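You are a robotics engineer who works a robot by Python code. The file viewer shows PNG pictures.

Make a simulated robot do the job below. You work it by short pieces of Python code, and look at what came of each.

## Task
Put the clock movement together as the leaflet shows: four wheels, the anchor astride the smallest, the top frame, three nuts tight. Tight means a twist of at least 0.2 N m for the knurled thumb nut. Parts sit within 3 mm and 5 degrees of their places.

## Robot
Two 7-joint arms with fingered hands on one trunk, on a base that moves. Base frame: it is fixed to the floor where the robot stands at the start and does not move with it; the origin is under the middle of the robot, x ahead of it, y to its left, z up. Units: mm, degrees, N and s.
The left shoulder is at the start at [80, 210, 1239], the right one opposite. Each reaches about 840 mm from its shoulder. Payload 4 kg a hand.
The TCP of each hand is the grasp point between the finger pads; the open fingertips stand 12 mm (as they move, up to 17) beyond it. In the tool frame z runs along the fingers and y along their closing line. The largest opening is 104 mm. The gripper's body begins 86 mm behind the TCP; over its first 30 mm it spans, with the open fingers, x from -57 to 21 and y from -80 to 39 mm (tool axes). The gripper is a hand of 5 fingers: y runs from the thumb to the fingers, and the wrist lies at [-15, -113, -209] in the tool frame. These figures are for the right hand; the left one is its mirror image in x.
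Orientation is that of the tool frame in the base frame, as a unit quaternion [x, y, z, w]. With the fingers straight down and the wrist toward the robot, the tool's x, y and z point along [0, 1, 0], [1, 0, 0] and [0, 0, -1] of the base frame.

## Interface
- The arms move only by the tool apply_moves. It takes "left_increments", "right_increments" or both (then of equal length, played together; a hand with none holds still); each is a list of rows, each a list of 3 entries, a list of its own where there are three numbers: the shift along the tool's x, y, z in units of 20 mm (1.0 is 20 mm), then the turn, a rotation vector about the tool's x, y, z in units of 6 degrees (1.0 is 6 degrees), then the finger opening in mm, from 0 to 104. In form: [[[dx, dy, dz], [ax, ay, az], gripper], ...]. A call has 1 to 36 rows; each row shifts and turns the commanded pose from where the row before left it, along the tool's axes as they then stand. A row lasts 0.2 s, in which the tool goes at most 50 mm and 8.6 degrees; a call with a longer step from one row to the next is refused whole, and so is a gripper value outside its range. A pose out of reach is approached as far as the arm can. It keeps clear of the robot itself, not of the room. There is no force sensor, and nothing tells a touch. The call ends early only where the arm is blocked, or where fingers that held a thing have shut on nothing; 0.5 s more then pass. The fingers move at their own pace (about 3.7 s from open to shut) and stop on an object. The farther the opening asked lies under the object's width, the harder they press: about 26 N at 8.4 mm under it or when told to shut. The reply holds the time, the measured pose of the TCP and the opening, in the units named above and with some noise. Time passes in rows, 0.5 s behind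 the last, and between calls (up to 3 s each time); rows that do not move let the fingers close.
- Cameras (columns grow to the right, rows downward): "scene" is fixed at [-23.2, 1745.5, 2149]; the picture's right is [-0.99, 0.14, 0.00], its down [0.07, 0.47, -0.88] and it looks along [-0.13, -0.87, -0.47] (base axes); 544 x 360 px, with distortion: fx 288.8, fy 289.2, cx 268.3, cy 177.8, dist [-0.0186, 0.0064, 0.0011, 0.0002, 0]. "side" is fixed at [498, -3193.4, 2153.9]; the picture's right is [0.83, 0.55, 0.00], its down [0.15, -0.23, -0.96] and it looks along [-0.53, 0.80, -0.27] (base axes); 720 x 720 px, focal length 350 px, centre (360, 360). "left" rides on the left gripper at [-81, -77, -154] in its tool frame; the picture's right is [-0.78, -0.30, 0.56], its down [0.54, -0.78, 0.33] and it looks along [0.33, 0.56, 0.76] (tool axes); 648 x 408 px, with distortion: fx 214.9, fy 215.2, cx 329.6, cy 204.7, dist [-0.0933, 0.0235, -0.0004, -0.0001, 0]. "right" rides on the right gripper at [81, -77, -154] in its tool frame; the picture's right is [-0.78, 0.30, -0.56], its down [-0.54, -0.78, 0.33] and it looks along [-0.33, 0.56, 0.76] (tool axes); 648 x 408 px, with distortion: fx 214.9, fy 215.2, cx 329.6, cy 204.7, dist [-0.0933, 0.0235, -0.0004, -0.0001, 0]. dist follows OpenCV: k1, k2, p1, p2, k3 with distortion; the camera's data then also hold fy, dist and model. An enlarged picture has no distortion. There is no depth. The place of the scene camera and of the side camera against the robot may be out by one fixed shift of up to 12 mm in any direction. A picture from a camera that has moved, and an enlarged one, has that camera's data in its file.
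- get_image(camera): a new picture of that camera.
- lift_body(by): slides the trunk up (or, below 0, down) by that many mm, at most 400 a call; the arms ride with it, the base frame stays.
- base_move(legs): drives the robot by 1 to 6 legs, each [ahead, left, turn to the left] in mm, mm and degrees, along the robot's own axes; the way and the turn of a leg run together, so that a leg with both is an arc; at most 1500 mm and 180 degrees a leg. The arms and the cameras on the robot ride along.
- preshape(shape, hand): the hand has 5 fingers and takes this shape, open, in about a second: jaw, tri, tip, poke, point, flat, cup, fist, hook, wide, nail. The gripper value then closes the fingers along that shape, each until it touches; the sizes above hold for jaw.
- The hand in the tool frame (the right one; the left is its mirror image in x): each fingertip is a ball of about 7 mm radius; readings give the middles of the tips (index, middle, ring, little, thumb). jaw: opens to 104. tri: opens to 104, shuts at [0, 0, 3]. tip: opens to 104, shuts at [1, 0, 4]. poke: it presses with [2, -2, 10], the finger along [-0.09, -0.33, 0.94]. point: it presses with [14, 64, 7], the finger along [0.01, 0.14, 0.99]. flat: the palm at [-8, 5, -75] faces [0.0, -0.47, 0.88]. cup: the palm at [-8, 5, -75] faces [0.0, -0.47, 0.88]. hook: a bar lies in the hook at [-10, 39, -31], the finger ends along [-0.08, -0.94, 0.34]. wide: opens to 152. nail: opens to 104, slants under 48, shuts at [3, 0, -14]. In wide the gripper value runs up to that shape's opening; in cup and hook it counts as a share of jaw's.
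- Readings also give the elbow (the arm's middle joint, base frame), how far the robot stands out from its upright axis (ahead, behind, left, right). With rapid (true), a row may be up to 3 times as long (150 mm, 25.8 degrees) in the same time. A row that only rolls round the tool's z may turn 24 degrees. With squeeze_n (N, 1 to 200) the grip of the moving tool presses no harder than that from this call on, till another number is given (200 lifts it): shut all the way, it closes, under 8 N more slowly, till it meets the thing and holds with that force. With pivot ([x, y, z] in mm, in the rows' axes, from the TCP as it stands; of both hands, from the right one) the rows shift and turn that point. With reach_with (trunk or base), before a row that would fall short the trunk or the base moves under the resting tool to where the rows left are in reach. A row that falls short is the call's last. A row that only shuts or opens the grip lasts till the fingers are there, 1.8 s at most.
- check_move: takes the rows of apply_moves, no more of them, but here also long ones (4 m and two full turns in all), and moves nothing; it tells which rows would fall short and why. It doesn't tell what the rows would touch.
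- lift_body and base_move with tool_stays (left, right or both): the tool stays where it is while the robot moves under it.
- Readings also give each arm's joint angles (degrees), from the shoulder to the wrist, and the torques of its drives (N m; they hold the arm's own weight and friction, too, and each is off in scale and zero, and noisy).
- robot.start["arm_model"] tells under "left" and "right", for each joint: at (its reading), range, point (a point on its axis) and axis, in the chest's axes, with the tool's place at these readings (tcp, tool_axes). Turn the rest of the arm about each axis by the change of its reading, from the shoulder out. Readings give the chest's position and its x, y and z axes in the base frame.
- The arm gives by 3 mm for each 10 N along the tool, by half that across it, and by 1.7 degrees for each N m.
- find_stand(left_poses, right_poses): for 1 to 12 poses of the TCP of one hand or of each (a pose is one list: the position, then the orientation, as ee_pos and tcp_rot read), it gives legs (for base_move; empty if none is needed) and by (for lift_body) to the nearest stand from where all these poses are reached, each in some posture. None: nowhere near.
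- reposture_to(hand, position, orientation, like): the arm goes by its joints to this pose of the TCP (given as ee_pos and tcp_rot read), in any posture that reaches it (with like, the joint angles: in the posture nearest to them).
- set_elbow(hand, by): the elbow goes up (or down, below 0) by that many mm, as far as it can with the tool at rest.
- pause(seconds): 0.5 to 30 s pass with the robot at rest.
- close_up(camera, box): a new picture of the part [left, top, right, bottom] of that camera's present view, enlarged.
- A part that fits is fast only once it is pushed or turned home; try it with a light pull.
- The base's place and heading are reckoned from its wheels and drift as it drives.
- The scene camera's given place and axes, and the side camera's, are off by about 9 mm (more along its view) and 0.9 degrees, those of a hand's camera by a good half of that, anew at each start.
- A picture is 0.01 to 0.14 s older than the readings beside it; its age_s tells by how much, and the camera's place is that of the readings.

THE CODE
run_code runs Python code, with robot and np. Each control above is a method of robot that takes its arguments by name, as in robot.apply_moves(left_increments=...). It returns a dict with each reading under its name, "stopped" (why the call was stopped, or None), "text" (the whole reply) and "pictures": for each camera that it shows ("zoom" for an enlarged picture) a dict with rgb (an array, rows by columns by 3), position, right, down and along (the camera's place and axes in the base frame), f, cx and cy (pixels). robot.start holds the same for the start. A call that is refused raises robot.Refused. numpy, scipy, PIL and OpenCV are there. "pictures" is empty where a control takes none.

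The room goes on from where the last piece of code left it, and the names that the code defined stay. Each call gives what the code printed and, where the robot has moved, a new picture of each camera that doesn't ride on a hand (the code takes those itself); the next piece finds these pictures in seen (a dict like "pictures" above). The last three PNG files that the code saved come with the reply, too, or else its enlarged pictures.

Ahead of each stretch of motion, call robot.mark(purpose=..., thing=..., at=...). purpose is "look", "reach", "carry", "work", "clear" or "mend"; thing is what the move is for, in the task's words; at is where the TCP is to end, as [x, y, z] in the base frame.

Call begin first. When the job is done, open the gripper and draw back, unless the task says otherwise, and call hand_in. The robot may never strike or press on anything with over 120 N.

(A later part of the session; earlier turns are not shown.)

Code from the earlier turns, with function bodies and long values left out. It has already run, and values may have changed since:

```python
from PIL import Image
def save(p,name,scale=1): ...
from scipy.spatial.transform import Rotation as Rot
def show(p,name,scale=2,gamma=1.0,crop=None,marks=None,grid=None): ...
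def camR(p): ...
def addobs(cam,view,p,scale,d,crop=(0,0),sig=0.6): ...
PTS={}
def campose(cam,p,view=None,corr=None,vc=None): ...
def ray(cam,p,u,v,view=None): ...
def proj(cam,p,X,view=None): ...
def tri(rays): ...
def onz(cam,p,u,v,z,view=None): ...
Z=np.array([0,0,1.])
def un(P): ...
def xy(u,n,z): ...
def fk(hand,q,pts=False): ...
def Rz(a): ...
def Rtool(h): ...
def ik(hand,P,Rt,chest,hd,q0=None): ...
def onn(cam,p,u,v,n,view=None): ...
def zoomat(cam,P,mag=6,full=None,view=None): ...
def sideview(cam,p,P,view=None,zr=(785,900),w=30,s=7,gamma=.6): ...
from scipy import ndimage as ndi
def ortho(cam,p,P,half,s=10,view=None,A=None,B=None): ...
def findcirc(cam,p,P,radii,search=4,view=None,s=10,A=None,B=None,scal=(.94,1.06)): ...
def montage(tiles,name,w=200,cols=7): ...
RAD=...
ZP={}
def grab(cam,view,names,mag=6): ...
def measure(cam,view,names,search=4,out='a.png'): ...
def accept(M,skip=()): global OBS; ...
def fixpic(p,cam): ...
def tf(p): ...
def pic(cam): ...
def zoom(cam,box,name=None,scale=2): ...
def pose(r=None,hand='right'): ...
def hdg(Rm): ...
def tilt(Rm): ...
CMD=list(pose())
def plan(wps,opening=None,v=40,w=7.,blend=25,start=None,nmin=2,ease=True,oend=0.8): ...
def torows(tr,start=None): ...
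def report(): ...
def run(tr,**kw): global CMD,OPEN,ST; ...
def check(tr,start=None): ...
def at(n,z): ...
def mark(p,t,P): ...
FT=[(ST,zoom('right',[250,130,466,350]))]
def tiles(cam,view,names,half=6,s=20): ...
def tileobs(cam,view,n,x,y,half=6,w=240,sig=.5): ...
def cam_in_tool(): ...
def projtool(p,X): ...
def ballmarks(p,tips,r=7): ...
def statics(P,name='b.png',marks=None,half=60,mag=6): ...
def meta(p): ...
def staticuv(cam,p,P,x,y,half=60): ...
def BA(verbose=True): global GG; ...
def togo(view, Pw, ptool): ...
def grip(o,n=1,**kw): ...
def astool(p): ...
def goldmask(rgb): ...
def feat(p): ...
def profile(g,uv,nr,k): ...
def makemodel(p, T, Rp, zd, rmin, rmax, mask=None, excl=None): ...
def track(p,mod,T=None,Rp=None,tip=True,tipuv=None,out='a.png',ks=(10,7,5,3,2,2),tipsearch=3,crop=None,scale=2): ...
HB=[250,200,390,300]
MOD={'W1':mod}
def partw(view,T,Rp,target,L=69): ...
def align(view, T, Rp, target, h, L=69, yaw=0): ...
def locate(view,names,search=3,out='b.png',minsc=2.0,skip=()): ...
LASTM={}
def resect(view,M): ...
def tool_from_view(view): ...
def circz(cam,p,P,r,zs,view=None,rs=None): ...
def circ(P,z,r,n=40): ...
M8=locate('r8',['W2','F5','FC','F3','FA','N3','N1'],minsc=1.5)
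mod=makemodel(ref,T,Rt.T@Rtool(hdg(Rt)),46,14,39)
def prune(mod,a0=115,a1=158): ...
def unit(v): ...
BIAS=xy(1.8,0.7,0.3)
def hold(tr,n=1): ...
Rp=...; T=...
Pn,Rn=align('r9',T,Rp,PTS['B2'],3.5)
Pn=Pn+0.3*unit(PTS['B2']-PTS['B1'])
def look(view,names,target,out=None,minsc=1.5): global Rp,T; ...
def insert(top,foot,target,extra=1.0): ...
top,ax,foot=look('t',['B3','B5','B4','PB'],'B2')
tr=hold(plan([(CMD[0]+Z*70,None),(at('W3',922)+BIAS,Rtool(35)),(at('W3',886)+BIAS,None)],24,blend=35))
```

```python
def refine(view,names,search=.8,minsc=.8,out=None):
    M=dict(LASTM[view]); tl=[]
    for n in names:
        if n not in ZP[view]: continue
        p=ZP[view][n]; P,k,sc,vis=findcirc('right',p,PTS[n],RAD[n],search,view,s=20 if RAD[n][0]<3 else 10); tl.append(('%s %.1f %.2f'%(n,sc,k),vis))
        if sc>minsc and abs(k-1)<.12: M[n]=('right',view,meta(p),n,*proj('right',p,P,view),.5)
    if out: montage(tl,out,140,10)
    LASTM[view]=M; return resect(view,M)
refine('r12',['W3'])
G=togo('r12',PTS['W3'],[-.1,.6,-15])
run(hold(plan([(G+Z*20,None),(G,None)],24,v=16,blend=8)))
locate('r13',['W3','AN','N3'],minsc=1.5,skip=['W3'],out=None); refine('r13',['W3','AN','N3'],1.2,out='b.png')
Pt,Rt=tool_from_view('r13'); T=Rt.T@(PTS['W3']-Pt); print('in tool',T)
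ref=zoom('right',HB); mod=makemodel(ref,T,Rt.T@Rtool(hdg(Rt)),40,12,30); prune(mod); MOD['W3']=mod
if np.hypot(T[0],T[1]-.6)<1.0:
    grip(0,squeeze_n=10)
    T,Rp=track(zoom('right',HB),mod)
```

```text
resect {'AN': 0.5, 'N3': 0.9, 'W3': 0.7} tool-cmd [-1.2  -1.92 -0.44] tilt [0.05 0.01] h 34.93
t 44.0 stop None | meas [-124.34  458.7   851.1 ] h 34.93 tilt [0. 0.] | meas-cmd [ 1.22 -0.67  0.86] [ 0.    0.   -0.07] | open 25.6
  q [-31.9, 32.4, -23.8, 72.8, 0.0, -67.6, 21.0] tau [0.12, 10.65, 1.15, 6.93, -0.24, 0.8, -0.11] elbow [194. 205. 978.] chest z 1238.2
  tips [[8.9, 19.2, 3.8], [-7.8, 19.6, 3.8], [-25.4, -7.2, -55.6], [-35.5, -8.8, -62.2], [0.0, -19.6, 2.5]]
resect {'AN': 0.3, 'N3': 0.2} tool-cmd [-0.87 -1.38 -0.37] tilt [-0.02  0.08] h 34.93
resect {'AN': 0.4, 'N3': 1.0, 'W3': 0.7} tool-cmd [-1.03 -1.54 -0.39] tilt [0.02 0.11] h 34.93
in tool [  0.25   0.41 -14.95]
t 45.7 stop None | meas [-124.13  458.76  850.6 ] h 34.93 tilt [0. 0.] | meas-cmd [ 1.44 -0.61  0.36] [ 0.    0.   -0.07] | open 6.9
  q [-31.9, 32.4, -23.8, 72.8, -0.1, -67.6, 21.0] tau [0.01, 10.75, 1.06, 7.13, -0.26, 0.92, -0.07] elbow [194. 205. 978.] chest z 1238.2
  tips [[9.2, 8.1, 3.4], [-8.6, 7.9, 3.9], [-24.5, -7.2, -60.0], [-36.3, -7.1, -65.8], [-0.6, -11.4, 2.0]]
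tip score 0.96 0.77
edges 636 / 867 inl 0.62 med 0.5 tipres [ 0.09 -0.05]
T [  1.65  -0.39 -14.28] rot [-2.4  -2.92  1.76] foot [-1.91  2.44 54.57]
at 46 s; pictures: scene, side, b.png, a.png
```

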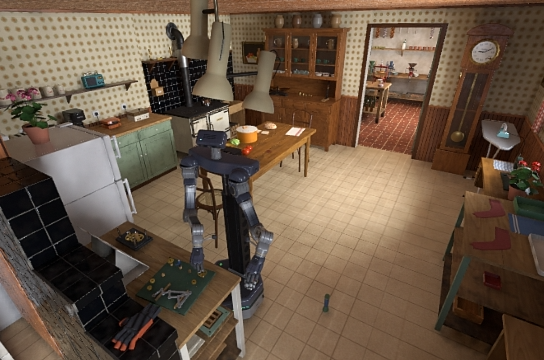

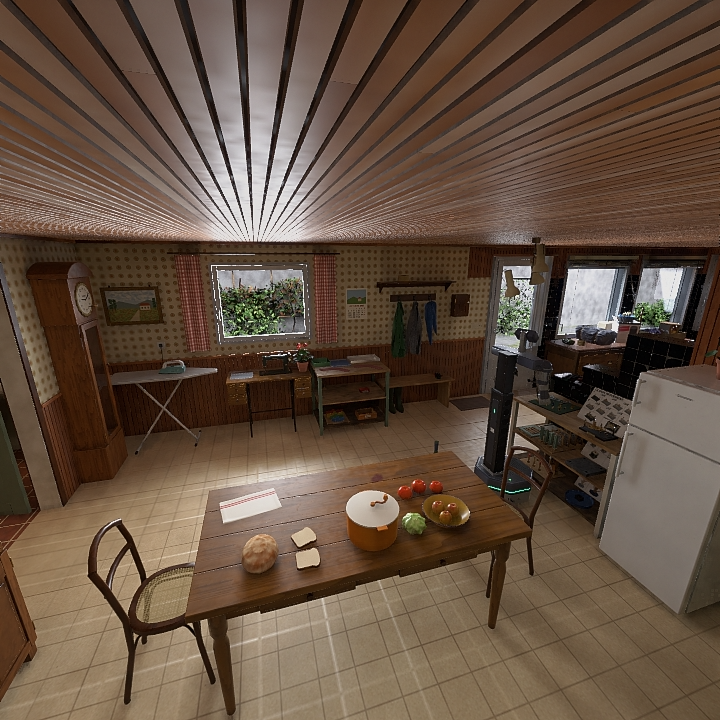

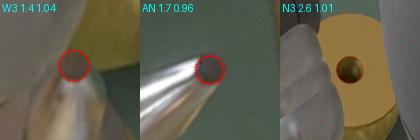

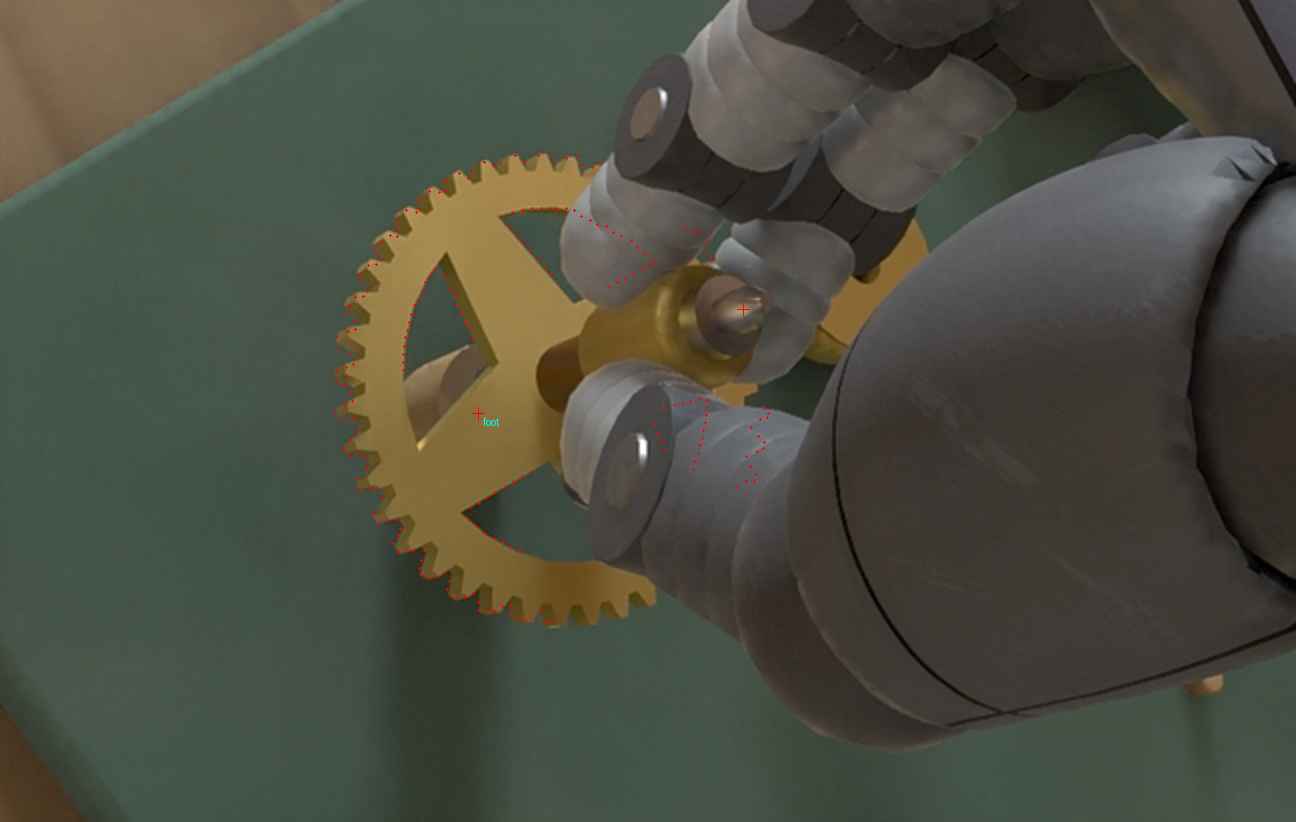

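```python
def track2(p,mod,T=None,Rp=None,out='a.png'):
    import io,contextlib
    with contextlib.redirect_stdout(io.StringIO()): T1,R1_=track(p,mod,T,Rp,tip=False,out=None)
    print('edges-only T',T1,'foot',T1+R1_@[0,0,69])
    return track(p,mod,T1,R1_,tipsearch=.8,out=out,ks=(5,3,2,2))
pz=zoom('right',HB); T,Rp=track2(pz,mod,out=None)
def toolray(p,x,y,axis,val,s=2):
    o,d=ray('tool',astool(p),x/s-.5,y/s-.5); return o+d*(val-o[axis])/d[axis]
print('index DIP',toolray(pz,648,114,0,17),'thumb IP',toolray(pz,626,472,0,9.5))
print('open44: DIP',toolray(FT[-1][1],665,205,0,16),'PIP',toolray(FT[-1][1],762,110,0,16),'thumb IP',toolray(FT[-1][1],561,700,0,10))
def look(view,names,target,out=None,minsc=1.5):
    global T,Rp
    locate(view,names,out=None,minsc=minsc); refine(view,names,1.0,out=out and 'b.png'); T,Rp=track2(zoom('right',HB),mod,T,Rp,out=out); return partw(view,T,Rp,PTS[target])
for i in '12345': PTS['T'+i]=PTS['B'+i]+Z*58.8; RAD['T'+i]=[.83]
P0=CMD[0].copy(); off=xy(1,.5,0)
mark('carry','third wheel',at('B3',862))
tr=plan([(P0+Z*14,None)],v=7,ease=False)
tr+=plan([(P0+Z*100,None),(at('B3',970)+off,Rtool(-15)),(at('B3',882)+off,None)],start=tr[-1][:2],blend=40)
tr=hold(tr); print(len(tr)); c=check(tr)
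if 'every row' in c['text']:
    run(tr)
    top,ax,foot=look('r14',['B3','B4','B5','PB','PA','T1','T2'],'B3','a.png',2)
```

```text
edges-only T [  0.41   0.88 -15.95] foot [ 0.54 -0.18 53.04]
tip score 0.46 1.06
edges 645 / 867 inl 0.86 med 0.25 tipres [ 0.08 -0.04]
T [  0.67   0.47 -15.15] rot [-0.35 -0.79  1.98] foot [-0.29  0.87 53.84]
index DIP [17.   16.04 -9.05] thumb IP [  9.5  -22.44 -17.76]
open44: DIP [16.   38.82 -7.45] PIP [ 16.    47.01 -29.11] thumb IP [ 10.   -39.4  -19.99]
27
check: every row is in reach
right fingertips at the last pose, as now bent (base frame): [[714.0, -35.0, 877.0], [724.0, -50.0, 877.0], [720.0, -72.0, 941.0], [725.0, -82.0, 947.0], [703.0, -53.0, 879.0]]
t 51.6 stop None | meas [564.17 437.7  881.9 ] h -14.86 tilt [0.33 0.08] | meas-cmd [ 0.77 -1.33 -0.1 ] [ 0.08 -0.33  0.14] | open 6.0
  q [36.6, 25.3, 17.7, 88.2, 15.5, -83.0, -38.1] tau [0.31, 10.32, -0.42, 6.48, 0.59, 0.88, -0.11] elbow [323. 173. 960.] chest z 1239.1
  tips [[8.1, 7.4, 4.7], [-8.6, 7.9, 3.9], [-24.7, -4.8, -66.4], [-36.9, -5.3, -71.1], [-0.6, -11.4, 2.0]]
resect {'PB': 0.1} tool-cmd [-0.14 -1.62 -0.18] tilt [0.41 0.09] h -14.88
resect {'PB': 1.5, 'PA': 0.7, 'T1': 2.0, 'T2': 0.8} tool-cmd [-0.2  -1.83  0.26] tilt [0.45 0.09] h -14.90
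edges-only T [  0.63   0.79 -16.42] foot [ 1.21 -1.57 52.54]
tip score 1.64 0.75
edges 467 / 867 inl 0.73 med 0.27 tipres [ 0.03 -0.01]
T [  1.18   0.49 -16.01] rot [ 1.17 -0.84  0.17] foot [ 0.17 -0.92 52.97]
tool [563.2  437.2  882.26] vs cmd [-0.2  -1.83  0.26] | top-target [-0.34 -0.58 80.03] foot-target [ 0.82 -2.09 11.06] tilt [ 0.97 -1.26]
at 52 s; pictures: scene, side, b.png, a.png
```

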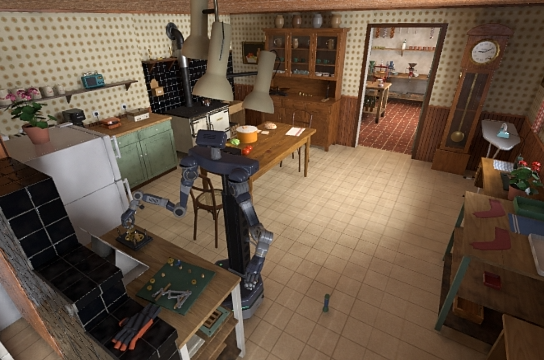

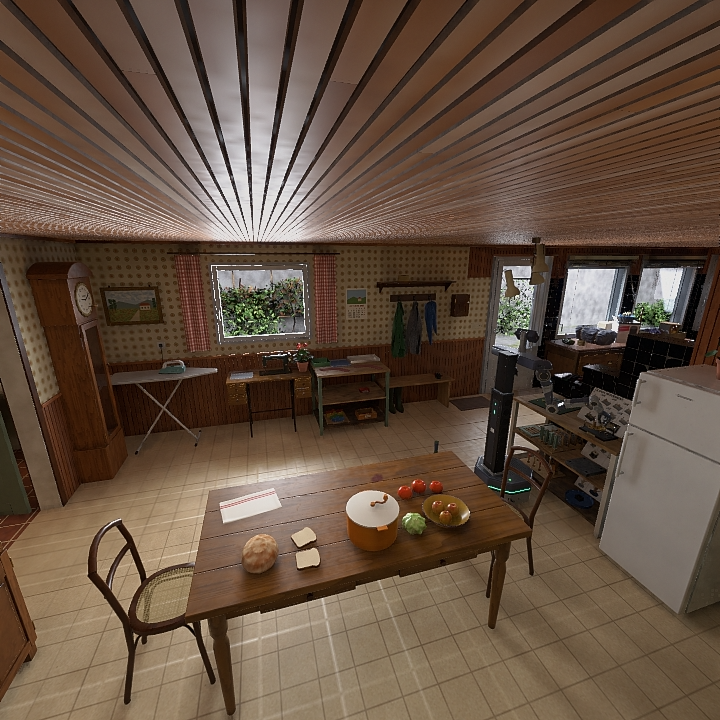

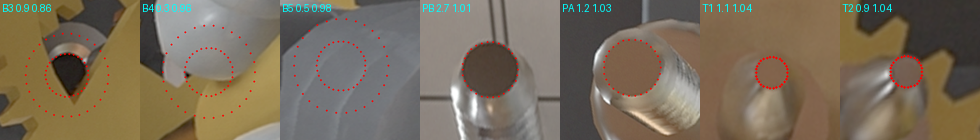

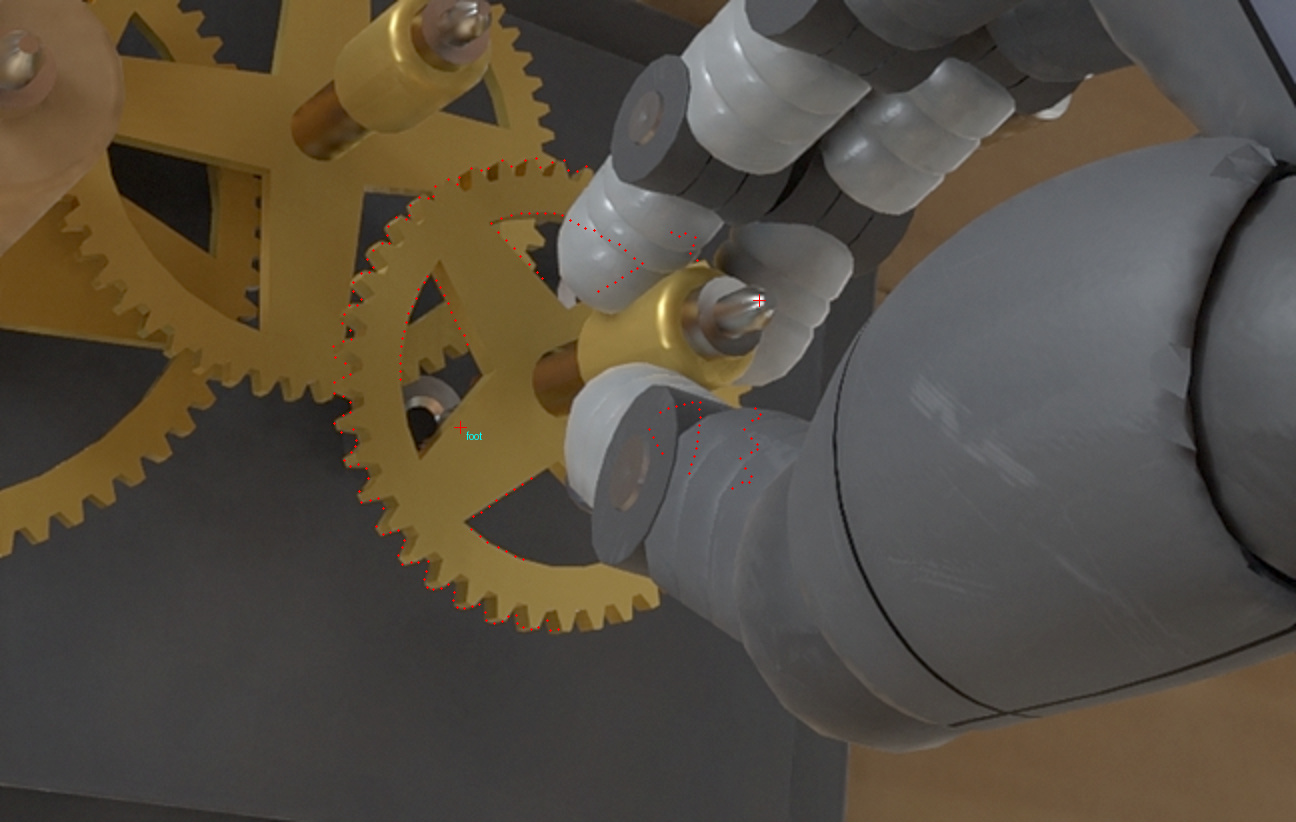

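```python
pz=zoom('right',HB)
def tipview(pz,name='a.png'):
    u,v=projtool(pz,T)[0]; cr=(int(u)-45,int(v)-25,int(u)+20,int(v)+35)
    th=np.linspace(0,6.28,30); mk=projtool(pz,T+(np.c_[4.15*np.cos(th),4.15*np.sin(th),7+0*th])@Rp.T).tolist()+projtool(pz,T+(np.c_[.83*np.cos(th),.83*np.sin(th),0*th])[::3]@Rp.T).tolist()
    show(pz,'/tmp/t.bmp',9,.6,crop=cr,marks=mk,grid=10); return np.array(Image.open('/tmp/t.bmp'))
def avgzoom(cam,P,n=3):
    ps=[zoomat(cam,P,6) for i in range(n)]; pa=dict(ps[0]); pa['rgb']=np.mean([p['rgb'] for p in ps],0).astype(np.uint8); return pa
def footviews(foot): return [sideview(c,avgzoom(c,foot),foot,zr=(810,846),w=12,s=15,gamma=.5)[:540] for c in('side','scene')]
print(un(foot))
Image.fromarray(np.hstack([tipview(pz)]+footviews(foot))).save('a.png')
```

```text
[563.21 436.44 829.29]
at 52 s; pictures: a.png
```

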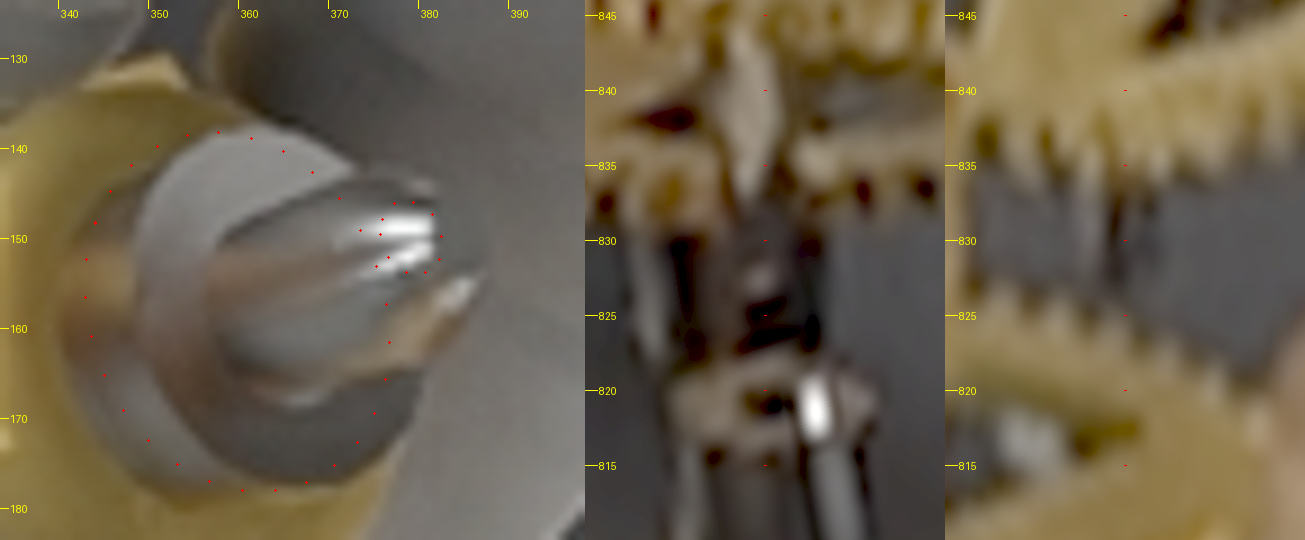

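```python
def findtip(p,T,Rp,search=10):
    g=np.sqrt(p['rgb'].astype(np.float32)/255); gx=ndi.gaussian_filter(g,(.8,.8,0),order=(0,1,0)); gy=ndi.gaussian_filter(g,(.8,.8,0),order=(1,0,0))
    Jxx=(gx*gx).sum(2);Jyy=(gy*gy).sum(2);Jxy=(gx*gy).sum(2); m=Jxx+Jyy; w=np.minimum(np.log1p(m/2e-4),2.5); a2=w*(Jxx-Jyy)/(m+1e-12); b2=w*2*Jxy/(m+1e-12)
    uv=[];an=[]
    for r,z,n in[(4.15,7,90),(4.15,10,45),(.83,0,20)]:
        th=np.linspace(0,2*np.pi,n,endpoint=False); f=lambda t:projtool(p,T+np.c_[r*np.cos(t),r*np.sin(t),z+0*t]@Rp.T)
        a=f(th); tg=f(th+.01)-a; uv.append(a); an.append(np.arctan2(tg[:,1],tg[:,0])+np.pi/2)
    uv=np.vstack(uv);an=np.concatenate(an); gs=np.arange(-search,search+.01,.2); DX,DY=np.meshgrid(gs,gs)
    x=uv[:,0]+DX[...,None];y=uv[:,1]+DY[...,None]
    sc=(ndi.map_coordinates(a2,[y,x],order=1)*np.cos(2*an)+ndi.map_coordinates(b2,[y,x],order=1)*np.sin(2*an)).mean(-1); i=sc.argmax()
    r=projtool(p,T)[0]+[DX.flat[i],DY.flat[i]]; print('tip',r,round(float(sc.flat[i]),2)); return r
def track2(p,mod,T=None,Rp=None,out='a.png'):
    T=mod['T'] if T is None else T; Rp=mod['R'] if Rp is None else Rp
    return track(p,mod,T,Rp,tipuv=findtip(p,T,Rp,14),out=out)
print('ref check',projtool(ref,mod['T'])[0]); findtip(ref,mod['T'],mod['R'])
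T,Rp=track2(pz,mod,T,Rp,out=None); top,ax,foot=partw('r14',T,Rp,PTS['B3'])
if np.hypot(*(projtool(pz,T)[0]-[385.5,149.5]))<1.5:
    Pn,Rn=align('r14',T,Rp,PTS['B3'],3.2)
    run(plan([(Pn,Rn)],v=8))
    top,ax,foot=look('r15',['PB','PA','T1','T2'],'B3','a.png',2)
```

```text
ref check [379.7  153.64]
tip [380.3  153.24] 1.25
tip [384.24 149.11] 1.21
edges 462 / 867 inl 0.76 med 0.26 tipres [-0.02  0.01]
T [  0.45   0.95 -16.54] rot [2.36 0.91 0.05] foot [ 1.55 -1.88 52.4 ]
tool [563.2  437.2  882.26] vs cmd [-0.2  -1.83  0.26] | top-target [ 0.48 -0.32 80.57] foot-target [-0.77 -2.67 11.62] tilt [-1.03 -1.95]
t 52.6 stop None | meas [562.49 440.49 873.8 ] h -14.91 tilt [0.94 1.99] | meas-cmd [-0.73  0.57  0.18] [0.04 0.09 0.08] | open 6.0
  q [36.4, 23.5, 18.1, 88.1, 17.2, -79.7, -39.1] tau [-0.07, 9.21, -0.43, 6.79, 0.59, 0.79, -0.07] elbow [319. 165. 959.] chest z 1239.1
  tips [[8.1, 7.4, 4.7], [-8.6, 7.9, 3.9], [-24.7, -4.8, -66.4], [-36.9, -5.3, -71.1], [-0.6, -11.4, 2.0]]
resect {'PB': 0.1} tool-cmd [-0.06 -0.09 -0.39] tilt [1.02 1.95] h -14.89
resect {'PB': 1.4, 'PA': 0.7, 'T1': 1.3, 'T2': 0.9} tool-cmd [-0.07 -0.65  0.38] tilt [1.07 1.94] h -14.94
tip [385.22 149.32] 1.25
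edges 422 / 867 inl 0.72 med 0.26 tipres [-0.04  0.02]
T [  0.17   1.08 -16.43] rot [2.64 1.17 0.26] foot [ 1.59 -2.09 52.48]
tool [563.15 439.27 873.99] vs cmd [-0.07 -0.65  0.38] | top-target [ 0.56  1.28 72.22] foot-target [-0.34  0.91  3.23] tilt [-0.74 -0.3 ]
at 53 s; pictures: scene, side, b.png, a.png
```

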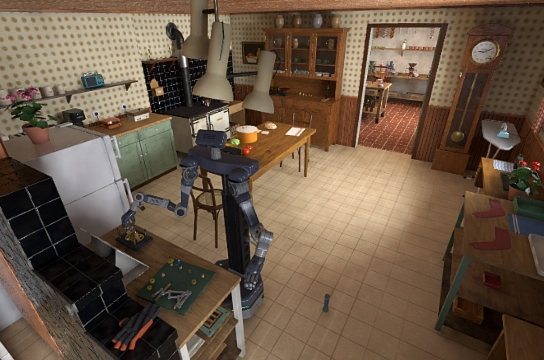

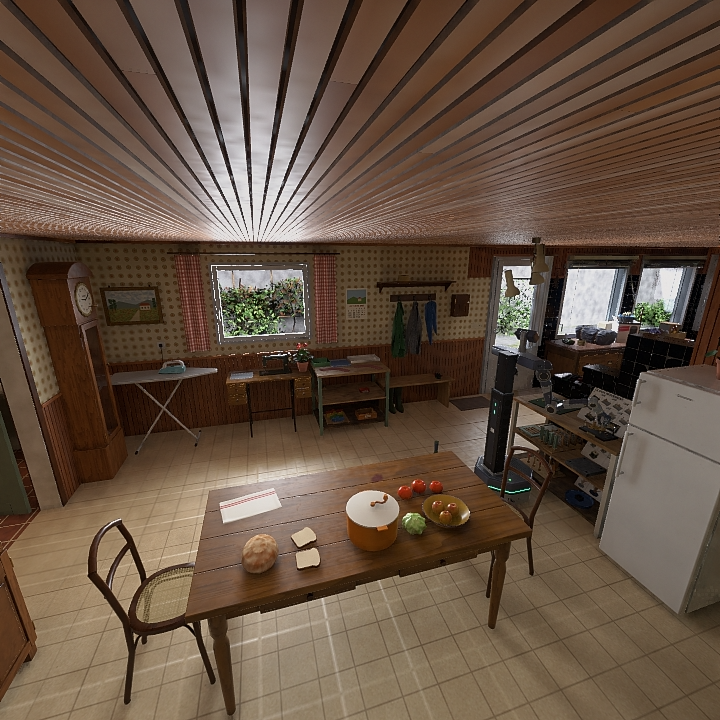

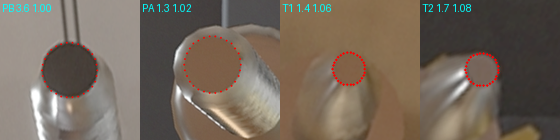

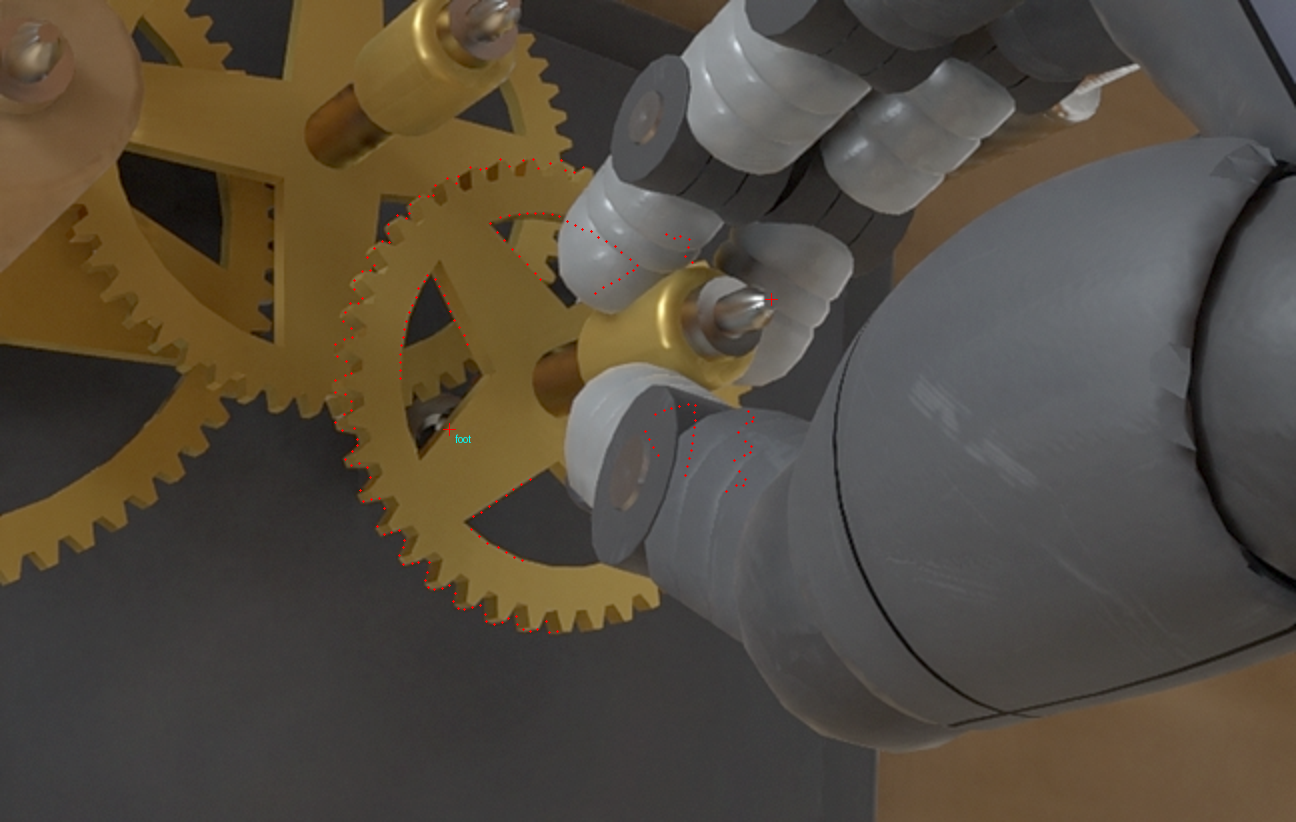

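```python
def insert(top,foot,target,extra=1.0):
    t=PTS[target]; df=(t-foot)*[1,1,0]*.9; dg=(t-(top*.75+foot*.25))*[1,1,0]; h=top[2]-t[2]-58.9
    return run(plan([(CMD[0]+df-Z*(h-12),None),(CMD[0]+df-Z*(h-8.5),None),(CMD[0]+dg-Z*(h-5),None),(CMD[0]+dg-Z*(h+extra),None)],v=3.2,blend=.5,ease=False))
insert(top,foot,'B3')
top,ax,foot=look('r16',['PB','PA','T1','T2'],'B3','a.png',2)
```

```text
t 54.1 stop None | meas [563.05 439.11 865.1 ] h -14.90 tilt [1.31 2.43] | meas-cmd [0.16 0.38 5.8 ] [ 0.48 -0.28  0.08] | open 5.9
  q [36.2, 22.2, 18.3, 87.5, 17.8, -77.4, -39.8] tau [-0.33, 4.57, -0.43, 3.39, -0.07, -0.03, -0.15] elbow [316. 162. 953.] chest z 1238.5
  tips [[9.4, 5.8, 3.1], [-9.0, 6.9, 1.8], [-24.7, -4.8, -66.4], [-36.9, -5.3, -71.1], [-1.1, -11.5, 3.1]]
resect {'PB': 0.1} tool-cmd [-0.53  0.19  5.31] tilt [1.42 2.41] h -14.91
resect {'PB': 0.4, 'T1': 1.3, 'T2': 1.2} tool-cmd [-0.57 -0.1   5.54] tilt [1.44 2.4 ] h -14.96
tip [397.18 152.14] 0.73
edges 430 / 867 inl 0.68 med 0.41 tipres [0.06 0.01]
T [ -0.14  -0.48 -20.87] rot [-1.59 -0.68 -1.06] foot [-0.94  1.45 48.1 ]
tool [562.31 438.64 864.83] vs cmd [-0.57 -0.1   5.54] | top-target [-0.6  -1.27 67.43] foot-target [ 2.4   3.27 -1.36] tilt [2.49 3.77]
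at 54 s; pictures: scene, side, b.png, a.png
```

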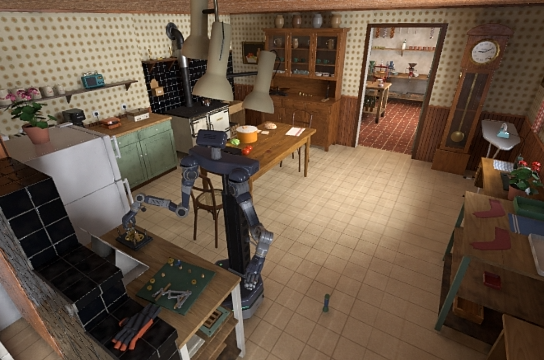

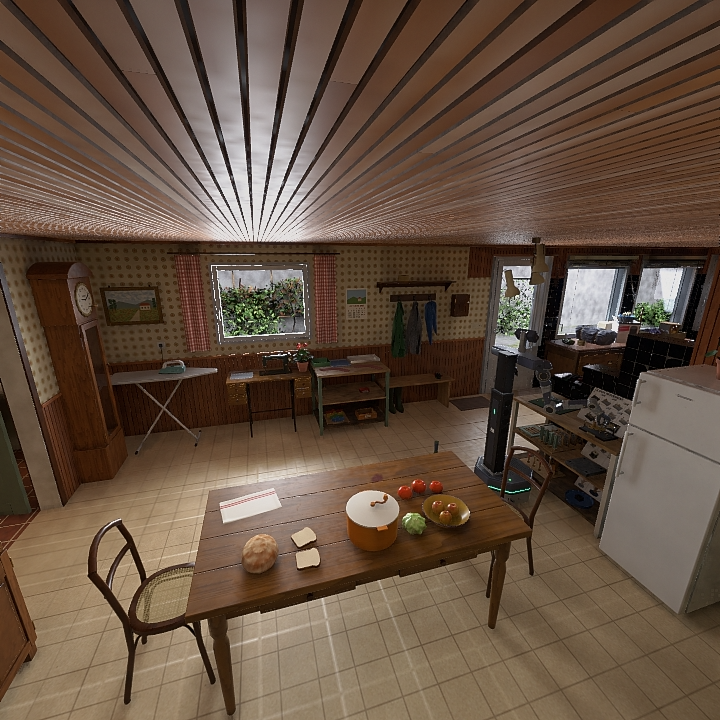

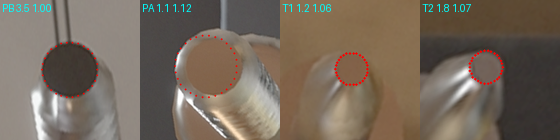

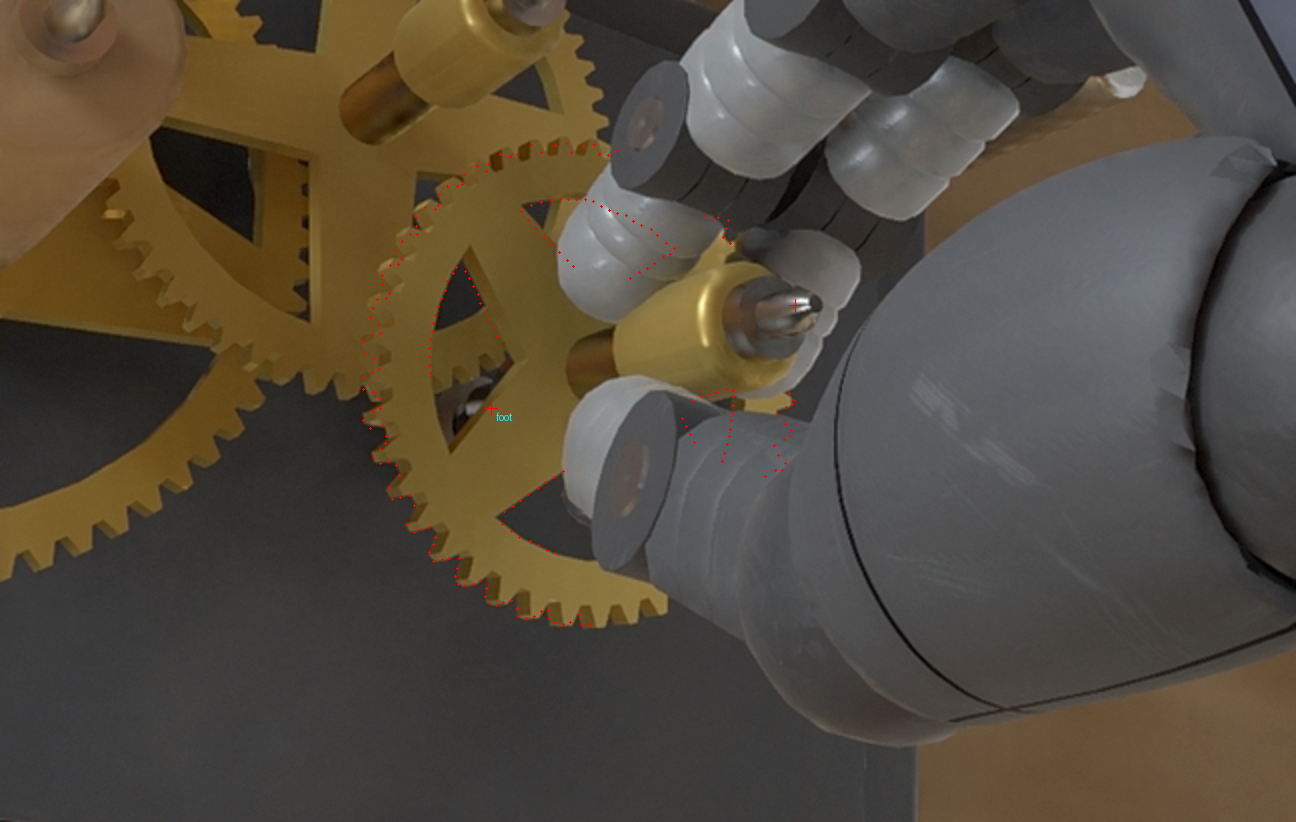

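```python
pz=zoom('right',HB)
T,Rp=track(pz,mod,T,Rp,tipuv=np.array([407,150.5]),out=None); T,Rp=track2(pz,mod,T,Rp,out=None); top,ax,foot=partw('r16',T,Rp,PTS['B3'])
ph=avgzoom('right',foot)
mk=proj('right',ph,np.vstack([circ(PTS['B3'],PTS['B3'][2],3.45),circ(PTS['B3'],PTS['B3'][2],6.65)]),'r16').tolist()+[list(proj('right',ph,foot,'r16'))+['foot']]
u,v=proj('right',ph,foot,'r16'); show(ph,'a.png',7,.45,crop=(u-70,v-60,u+70,v+60),marks=mk)
Image.fromarray(np.hstack([sideview(c,avgzoom(c,PTS['B3']),PTS['B3'],zr=(805,865),w=25,s=13,gamma=.5) for c in('side','scene')])).save('b.png')
```

```text
edges 448 / 867 inl 0.78 med 0.26 tipres [-0.03  0.01]
T [ -0.32  -0.77 -23.97] rot [-0.4   1.59 -0.89] foot [ 1.61 -0.3  45.  ]
tip [407.77 151.31] 1.23
edges 448 / 867 inl 0.79 med 0.27 tipres [-0.05  0.  ]
T [ -0.46  -0.9  -24.09] rot [-0.54  1.86 -0.94] foot [ 1.78 -0.26 44.87]
tool [562.31 438.64 864.83] vs cmd [-0.57 -0.1   5.54] | top-target [-0.48 -1.89 70.63] foot-target [-0.75  2.19  1.75] tilt [-0.23  3.39]
at 54 s; pictures: a.png, b.png
```

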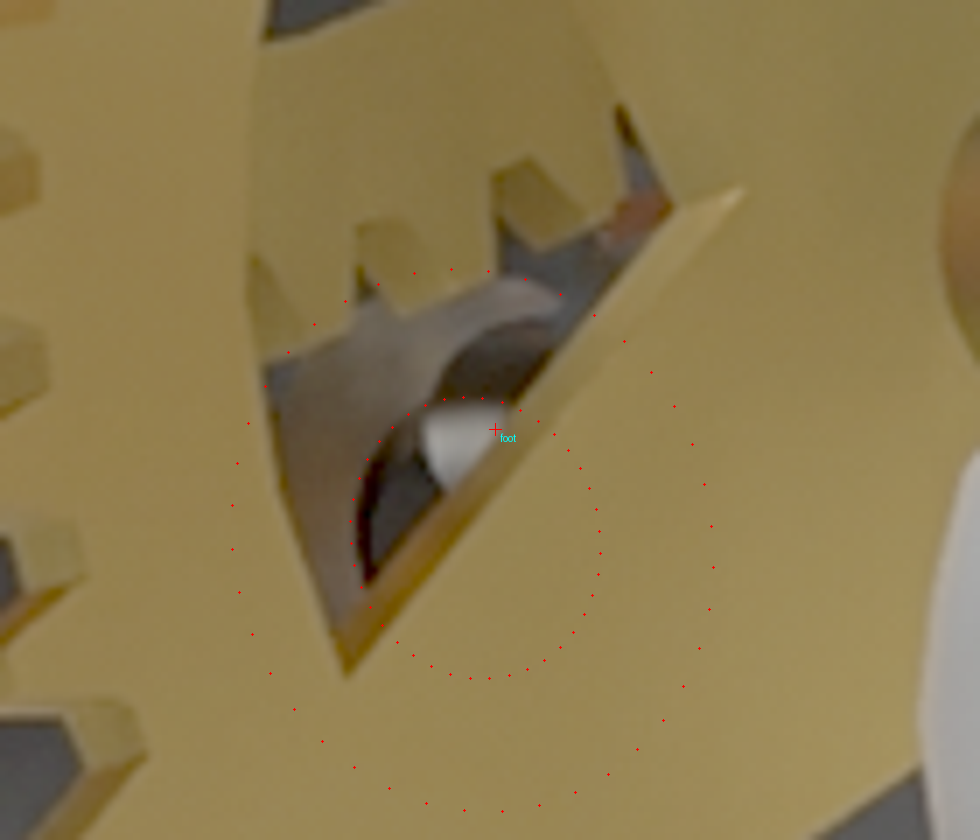

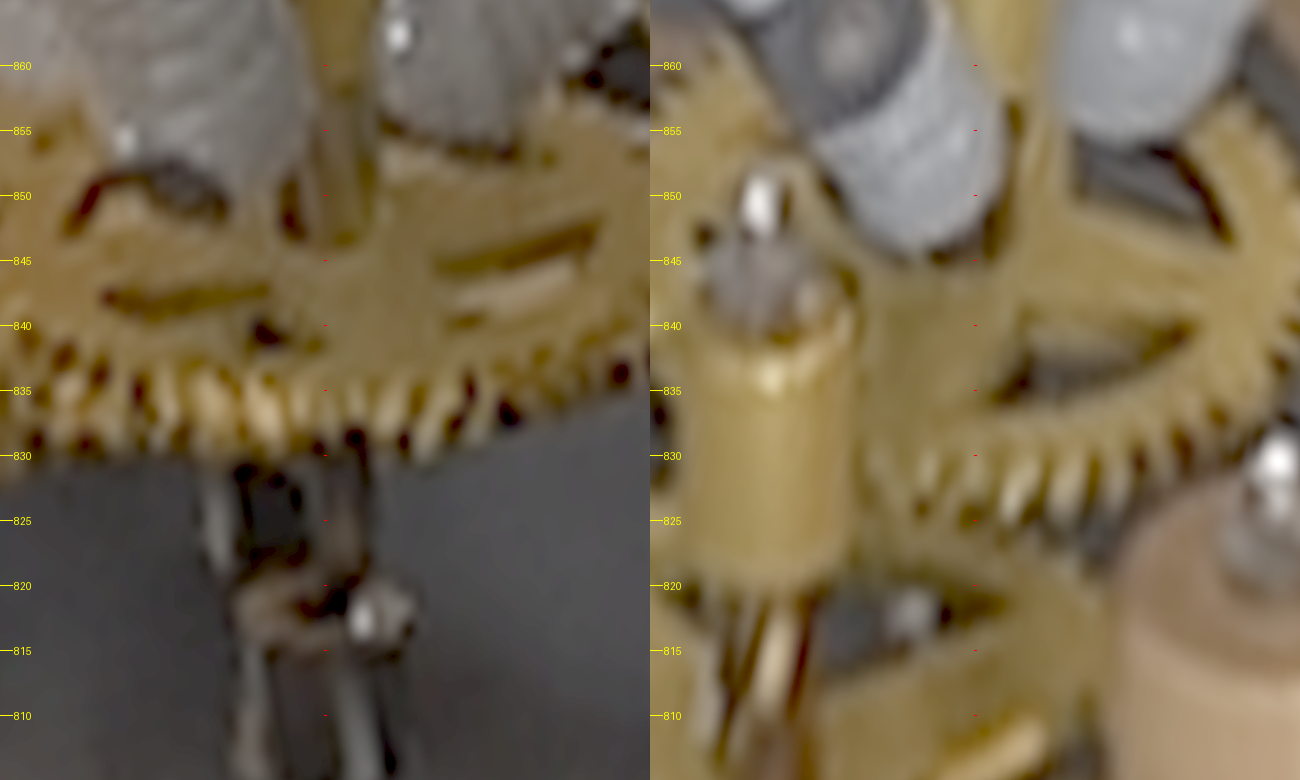

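```python
mark('mend','third wheel',at('B3',853))
Pt=CMD[0]+xy(-.1,-.3,.2); Rt=CMD[1]; ax=Rt@Rp[:,2]; D=Rot.from_rotvec(np.cross(ax,-Z)*.8).as_matrix()
Pn=PTS['B3']+Z*5-D@Rt@(T+Rp[:,2]*69)-xy(-.1,-.3,.2); Rn=D@CMD[1]; print(un(Pn-CMD[0]))
run(hold(plan([(CMD[0]+Z*7.5,None),(Pn,Rn)],v=4,w=2,blend=.5,ease=False)))
top,ax,foot=look('r17',['PB','PA','T1','T2'],'B3','a.png',2)
def footzoom(view,b,name='c.png'):
    ph=avgzoom('right',foot,2)
    mk=proj('right',ph,np.vstack([circ(PTS[b],PTS[b][2],3.45),circ(PTS[b],PTS[b][2],6.65),circ(foot,foot[2]-1.7,2.2,24)]),view).tolist()
    u,v=proj('right',ph,foot,view); show(ph,name,5,.45,crop=(u-70,v-60,u+70,v+60),marks=mk)
footzoom('r17','B3')
```

```text
[0.2  0.21 8.64]
t 56.1 stop None | meas [562.88 441.1  865.9 ] h -14.86 tilt [ 1.41 -0.49] | meas-cmd [-0.2   2.16 -2.03] [-0.09  0.13  0.11] | open 6.8
  q [35.9, 23.8, 17.3, 87.0, 14.8, -79.6, -38.3] tau [-0.22, 10.02, -0.56, 6.65, 0.51, 0.88, -0.02] elbow [318. 167. 953.] chest z 1239.6
  tips [[8.6, 7.6, 3.9], [-9.3, 6.1, 3.3], [-24.7, -4.8, -66.4], [-36.9, -5.3, -71.1], [-1.0, -11.5, 2.8]]
resect {'PB': 0.1} tool-cmd [-0.31  0.97 -1.82] tilt [ 1.52 -0.39] h -14.98
resect {'PB': 0.6, 'T1': 1.2, 'T2': 1.6} tool-cmd [-0.27  0.7  -1.38] tilt [ 1.57 -0.4 ] h -14.99
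tip [407.32 145.11] 1.25
edges 496 / 867 inl 0.7 med 0.49 tipres [-0.06 -0.01]
T [ -0.2    0.45 -23.66] rot [ 1.66  2.16 -0.39] foot [ 2.4  -1.56 45.26]
tool [562.81 439.64 866.55] vs cmd [-0.27  0.7  -1.38] | top-target [ 0.08  1.66 71.98] foot-target [-1.06 -0.09  3.01] tilt [-0.95 -1.45]
at 56 s; pictures: scene, side, b.png, a.png, c.png
```

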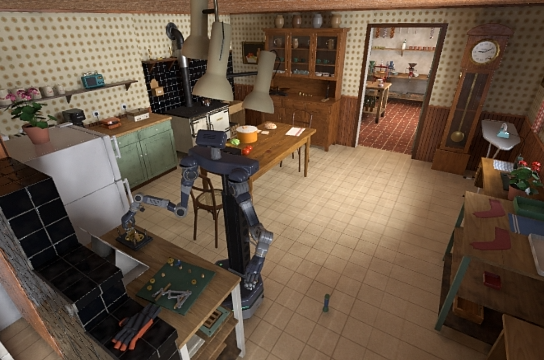

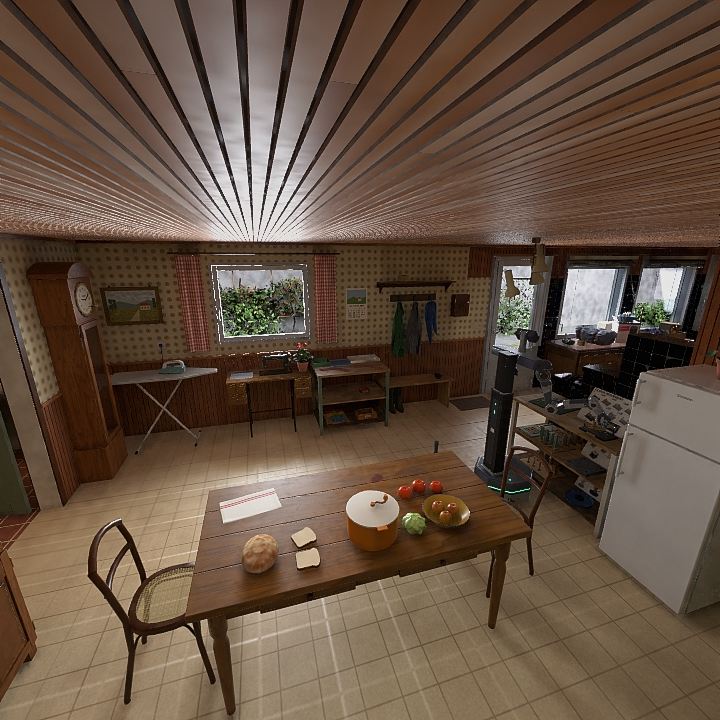

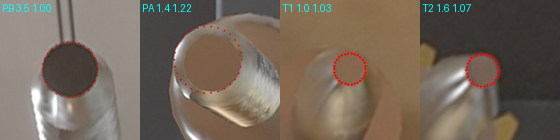

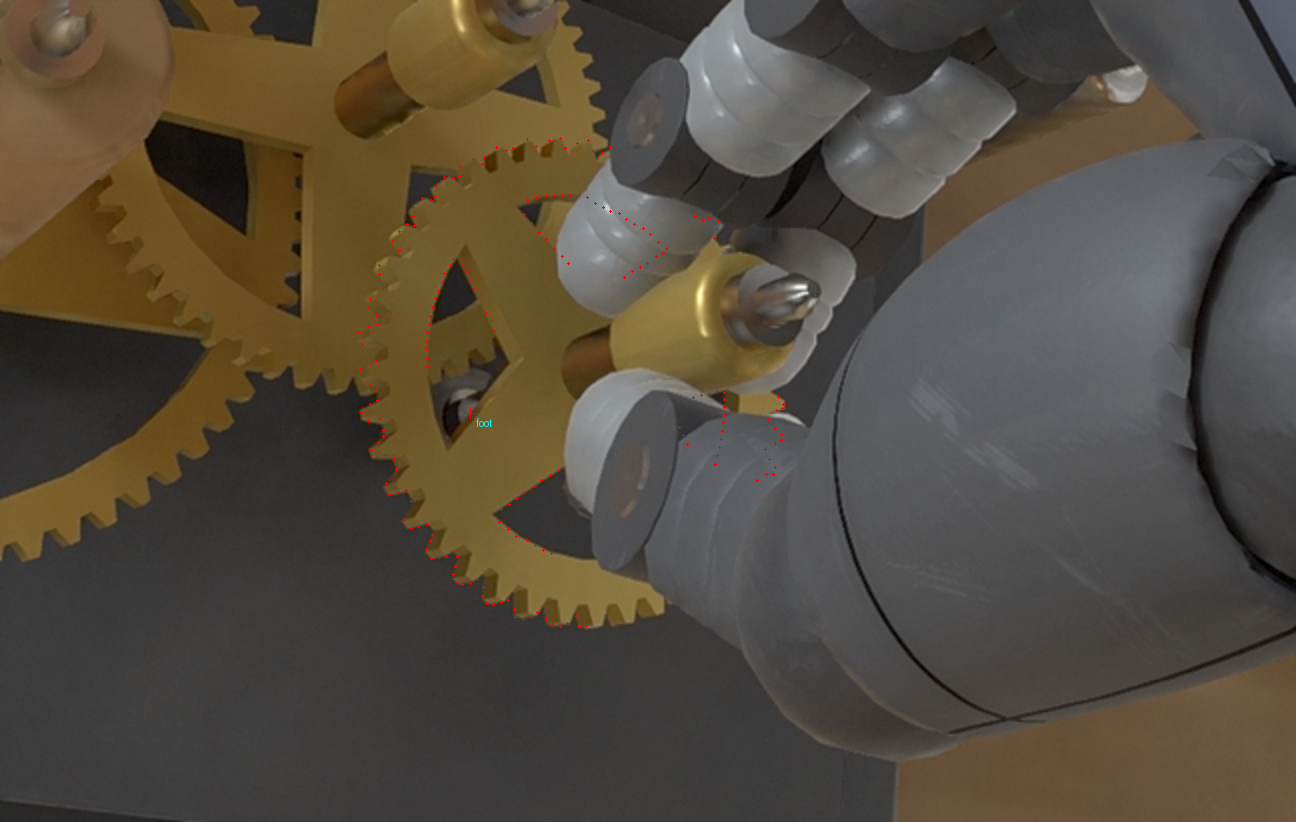

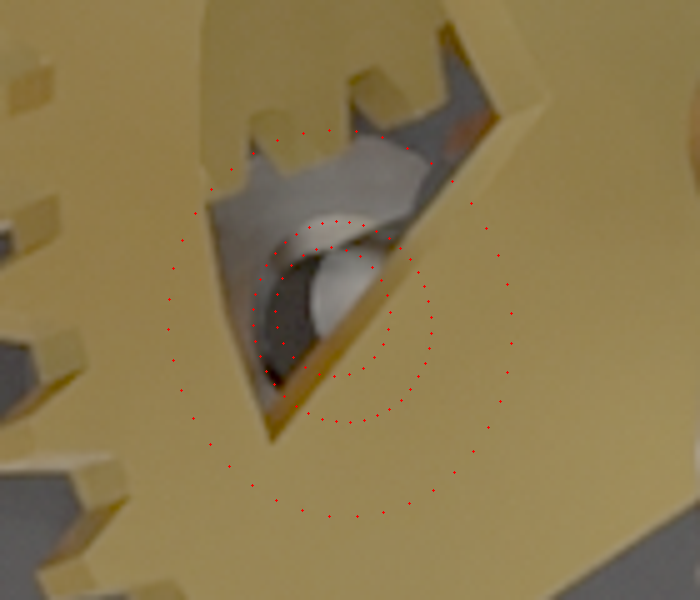

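```python
Pn,Rn=align('r17',T,Rp,PTS['B3'],3.0); print(un(Pn-CMD[0]))
Pn=CMD[0]+xy(.9,.3,0); Rn=CMD[1]
run(plan([(Pn,Rn),(Pn-Z*4.6,None)],v=1.9,blend=.2,ease=False))
top,ax,foot=look('r18',['PB','PA','T1','T2'],'B3',None,2)
footzoom('r18','B3')
```

```text
[ 0.31 -1.06  0.02]
t 57.1 stop None | meas [563.13 439.32 863.4 ] h -14.86 tilt [ 1.5  -0.35] | meas-cmd [-0.85  0.08  0.07] [0.05 0.04 0.11] | open 6.6
  q [36.0, 23.4, 17.4, 86.7, 15.0, -78.9, -38.7] tau [-0.07, 9.34, -0.52, 6.84, 0.52, 0.72, -0.06] elbow [314. 166. 958.] chest z 1239.6
  tips [[8.6, 7.6, 3.9], [-9.3, 6.1, 3.3], [-24.7, -4.8, -66.4], [-36.9, -5.3, -71.1], [0.1, -11.5, 2.4]]
resect {'PB': 0.1} tool-cmd [-0.46 -0.81 -0.19] tilt [ 1.57 -0.23] h -14.93
resect {'PB': 1.8, 'PA': 0.6, 'T1': 1.4, 'T2': 0.7} tool-cmd [-0.68 -0.53 -0.44] tilt [ 1.62 -0.24] h -15.01
tip [408.26 144.5 ] 1.22
edges 510 / 867 inl 0.65 med 0.47 tipres [-0.06  0.01]
T [ -0.23   0.54 -23.89] rot [ 1.93  2.72 -0.44] foot [ 3.04 -1.8  44.99]
tool [563.3  438.71 862.89] vs cmd [-0.68 -0.53 -0.44] | top-target [ 0.59  0.74 68.56] foot-target [-1.23 -0.96 -0.4 ] tilt [-1.51 -1.41]
at 57 s; pictures: scene, side, c.png
```

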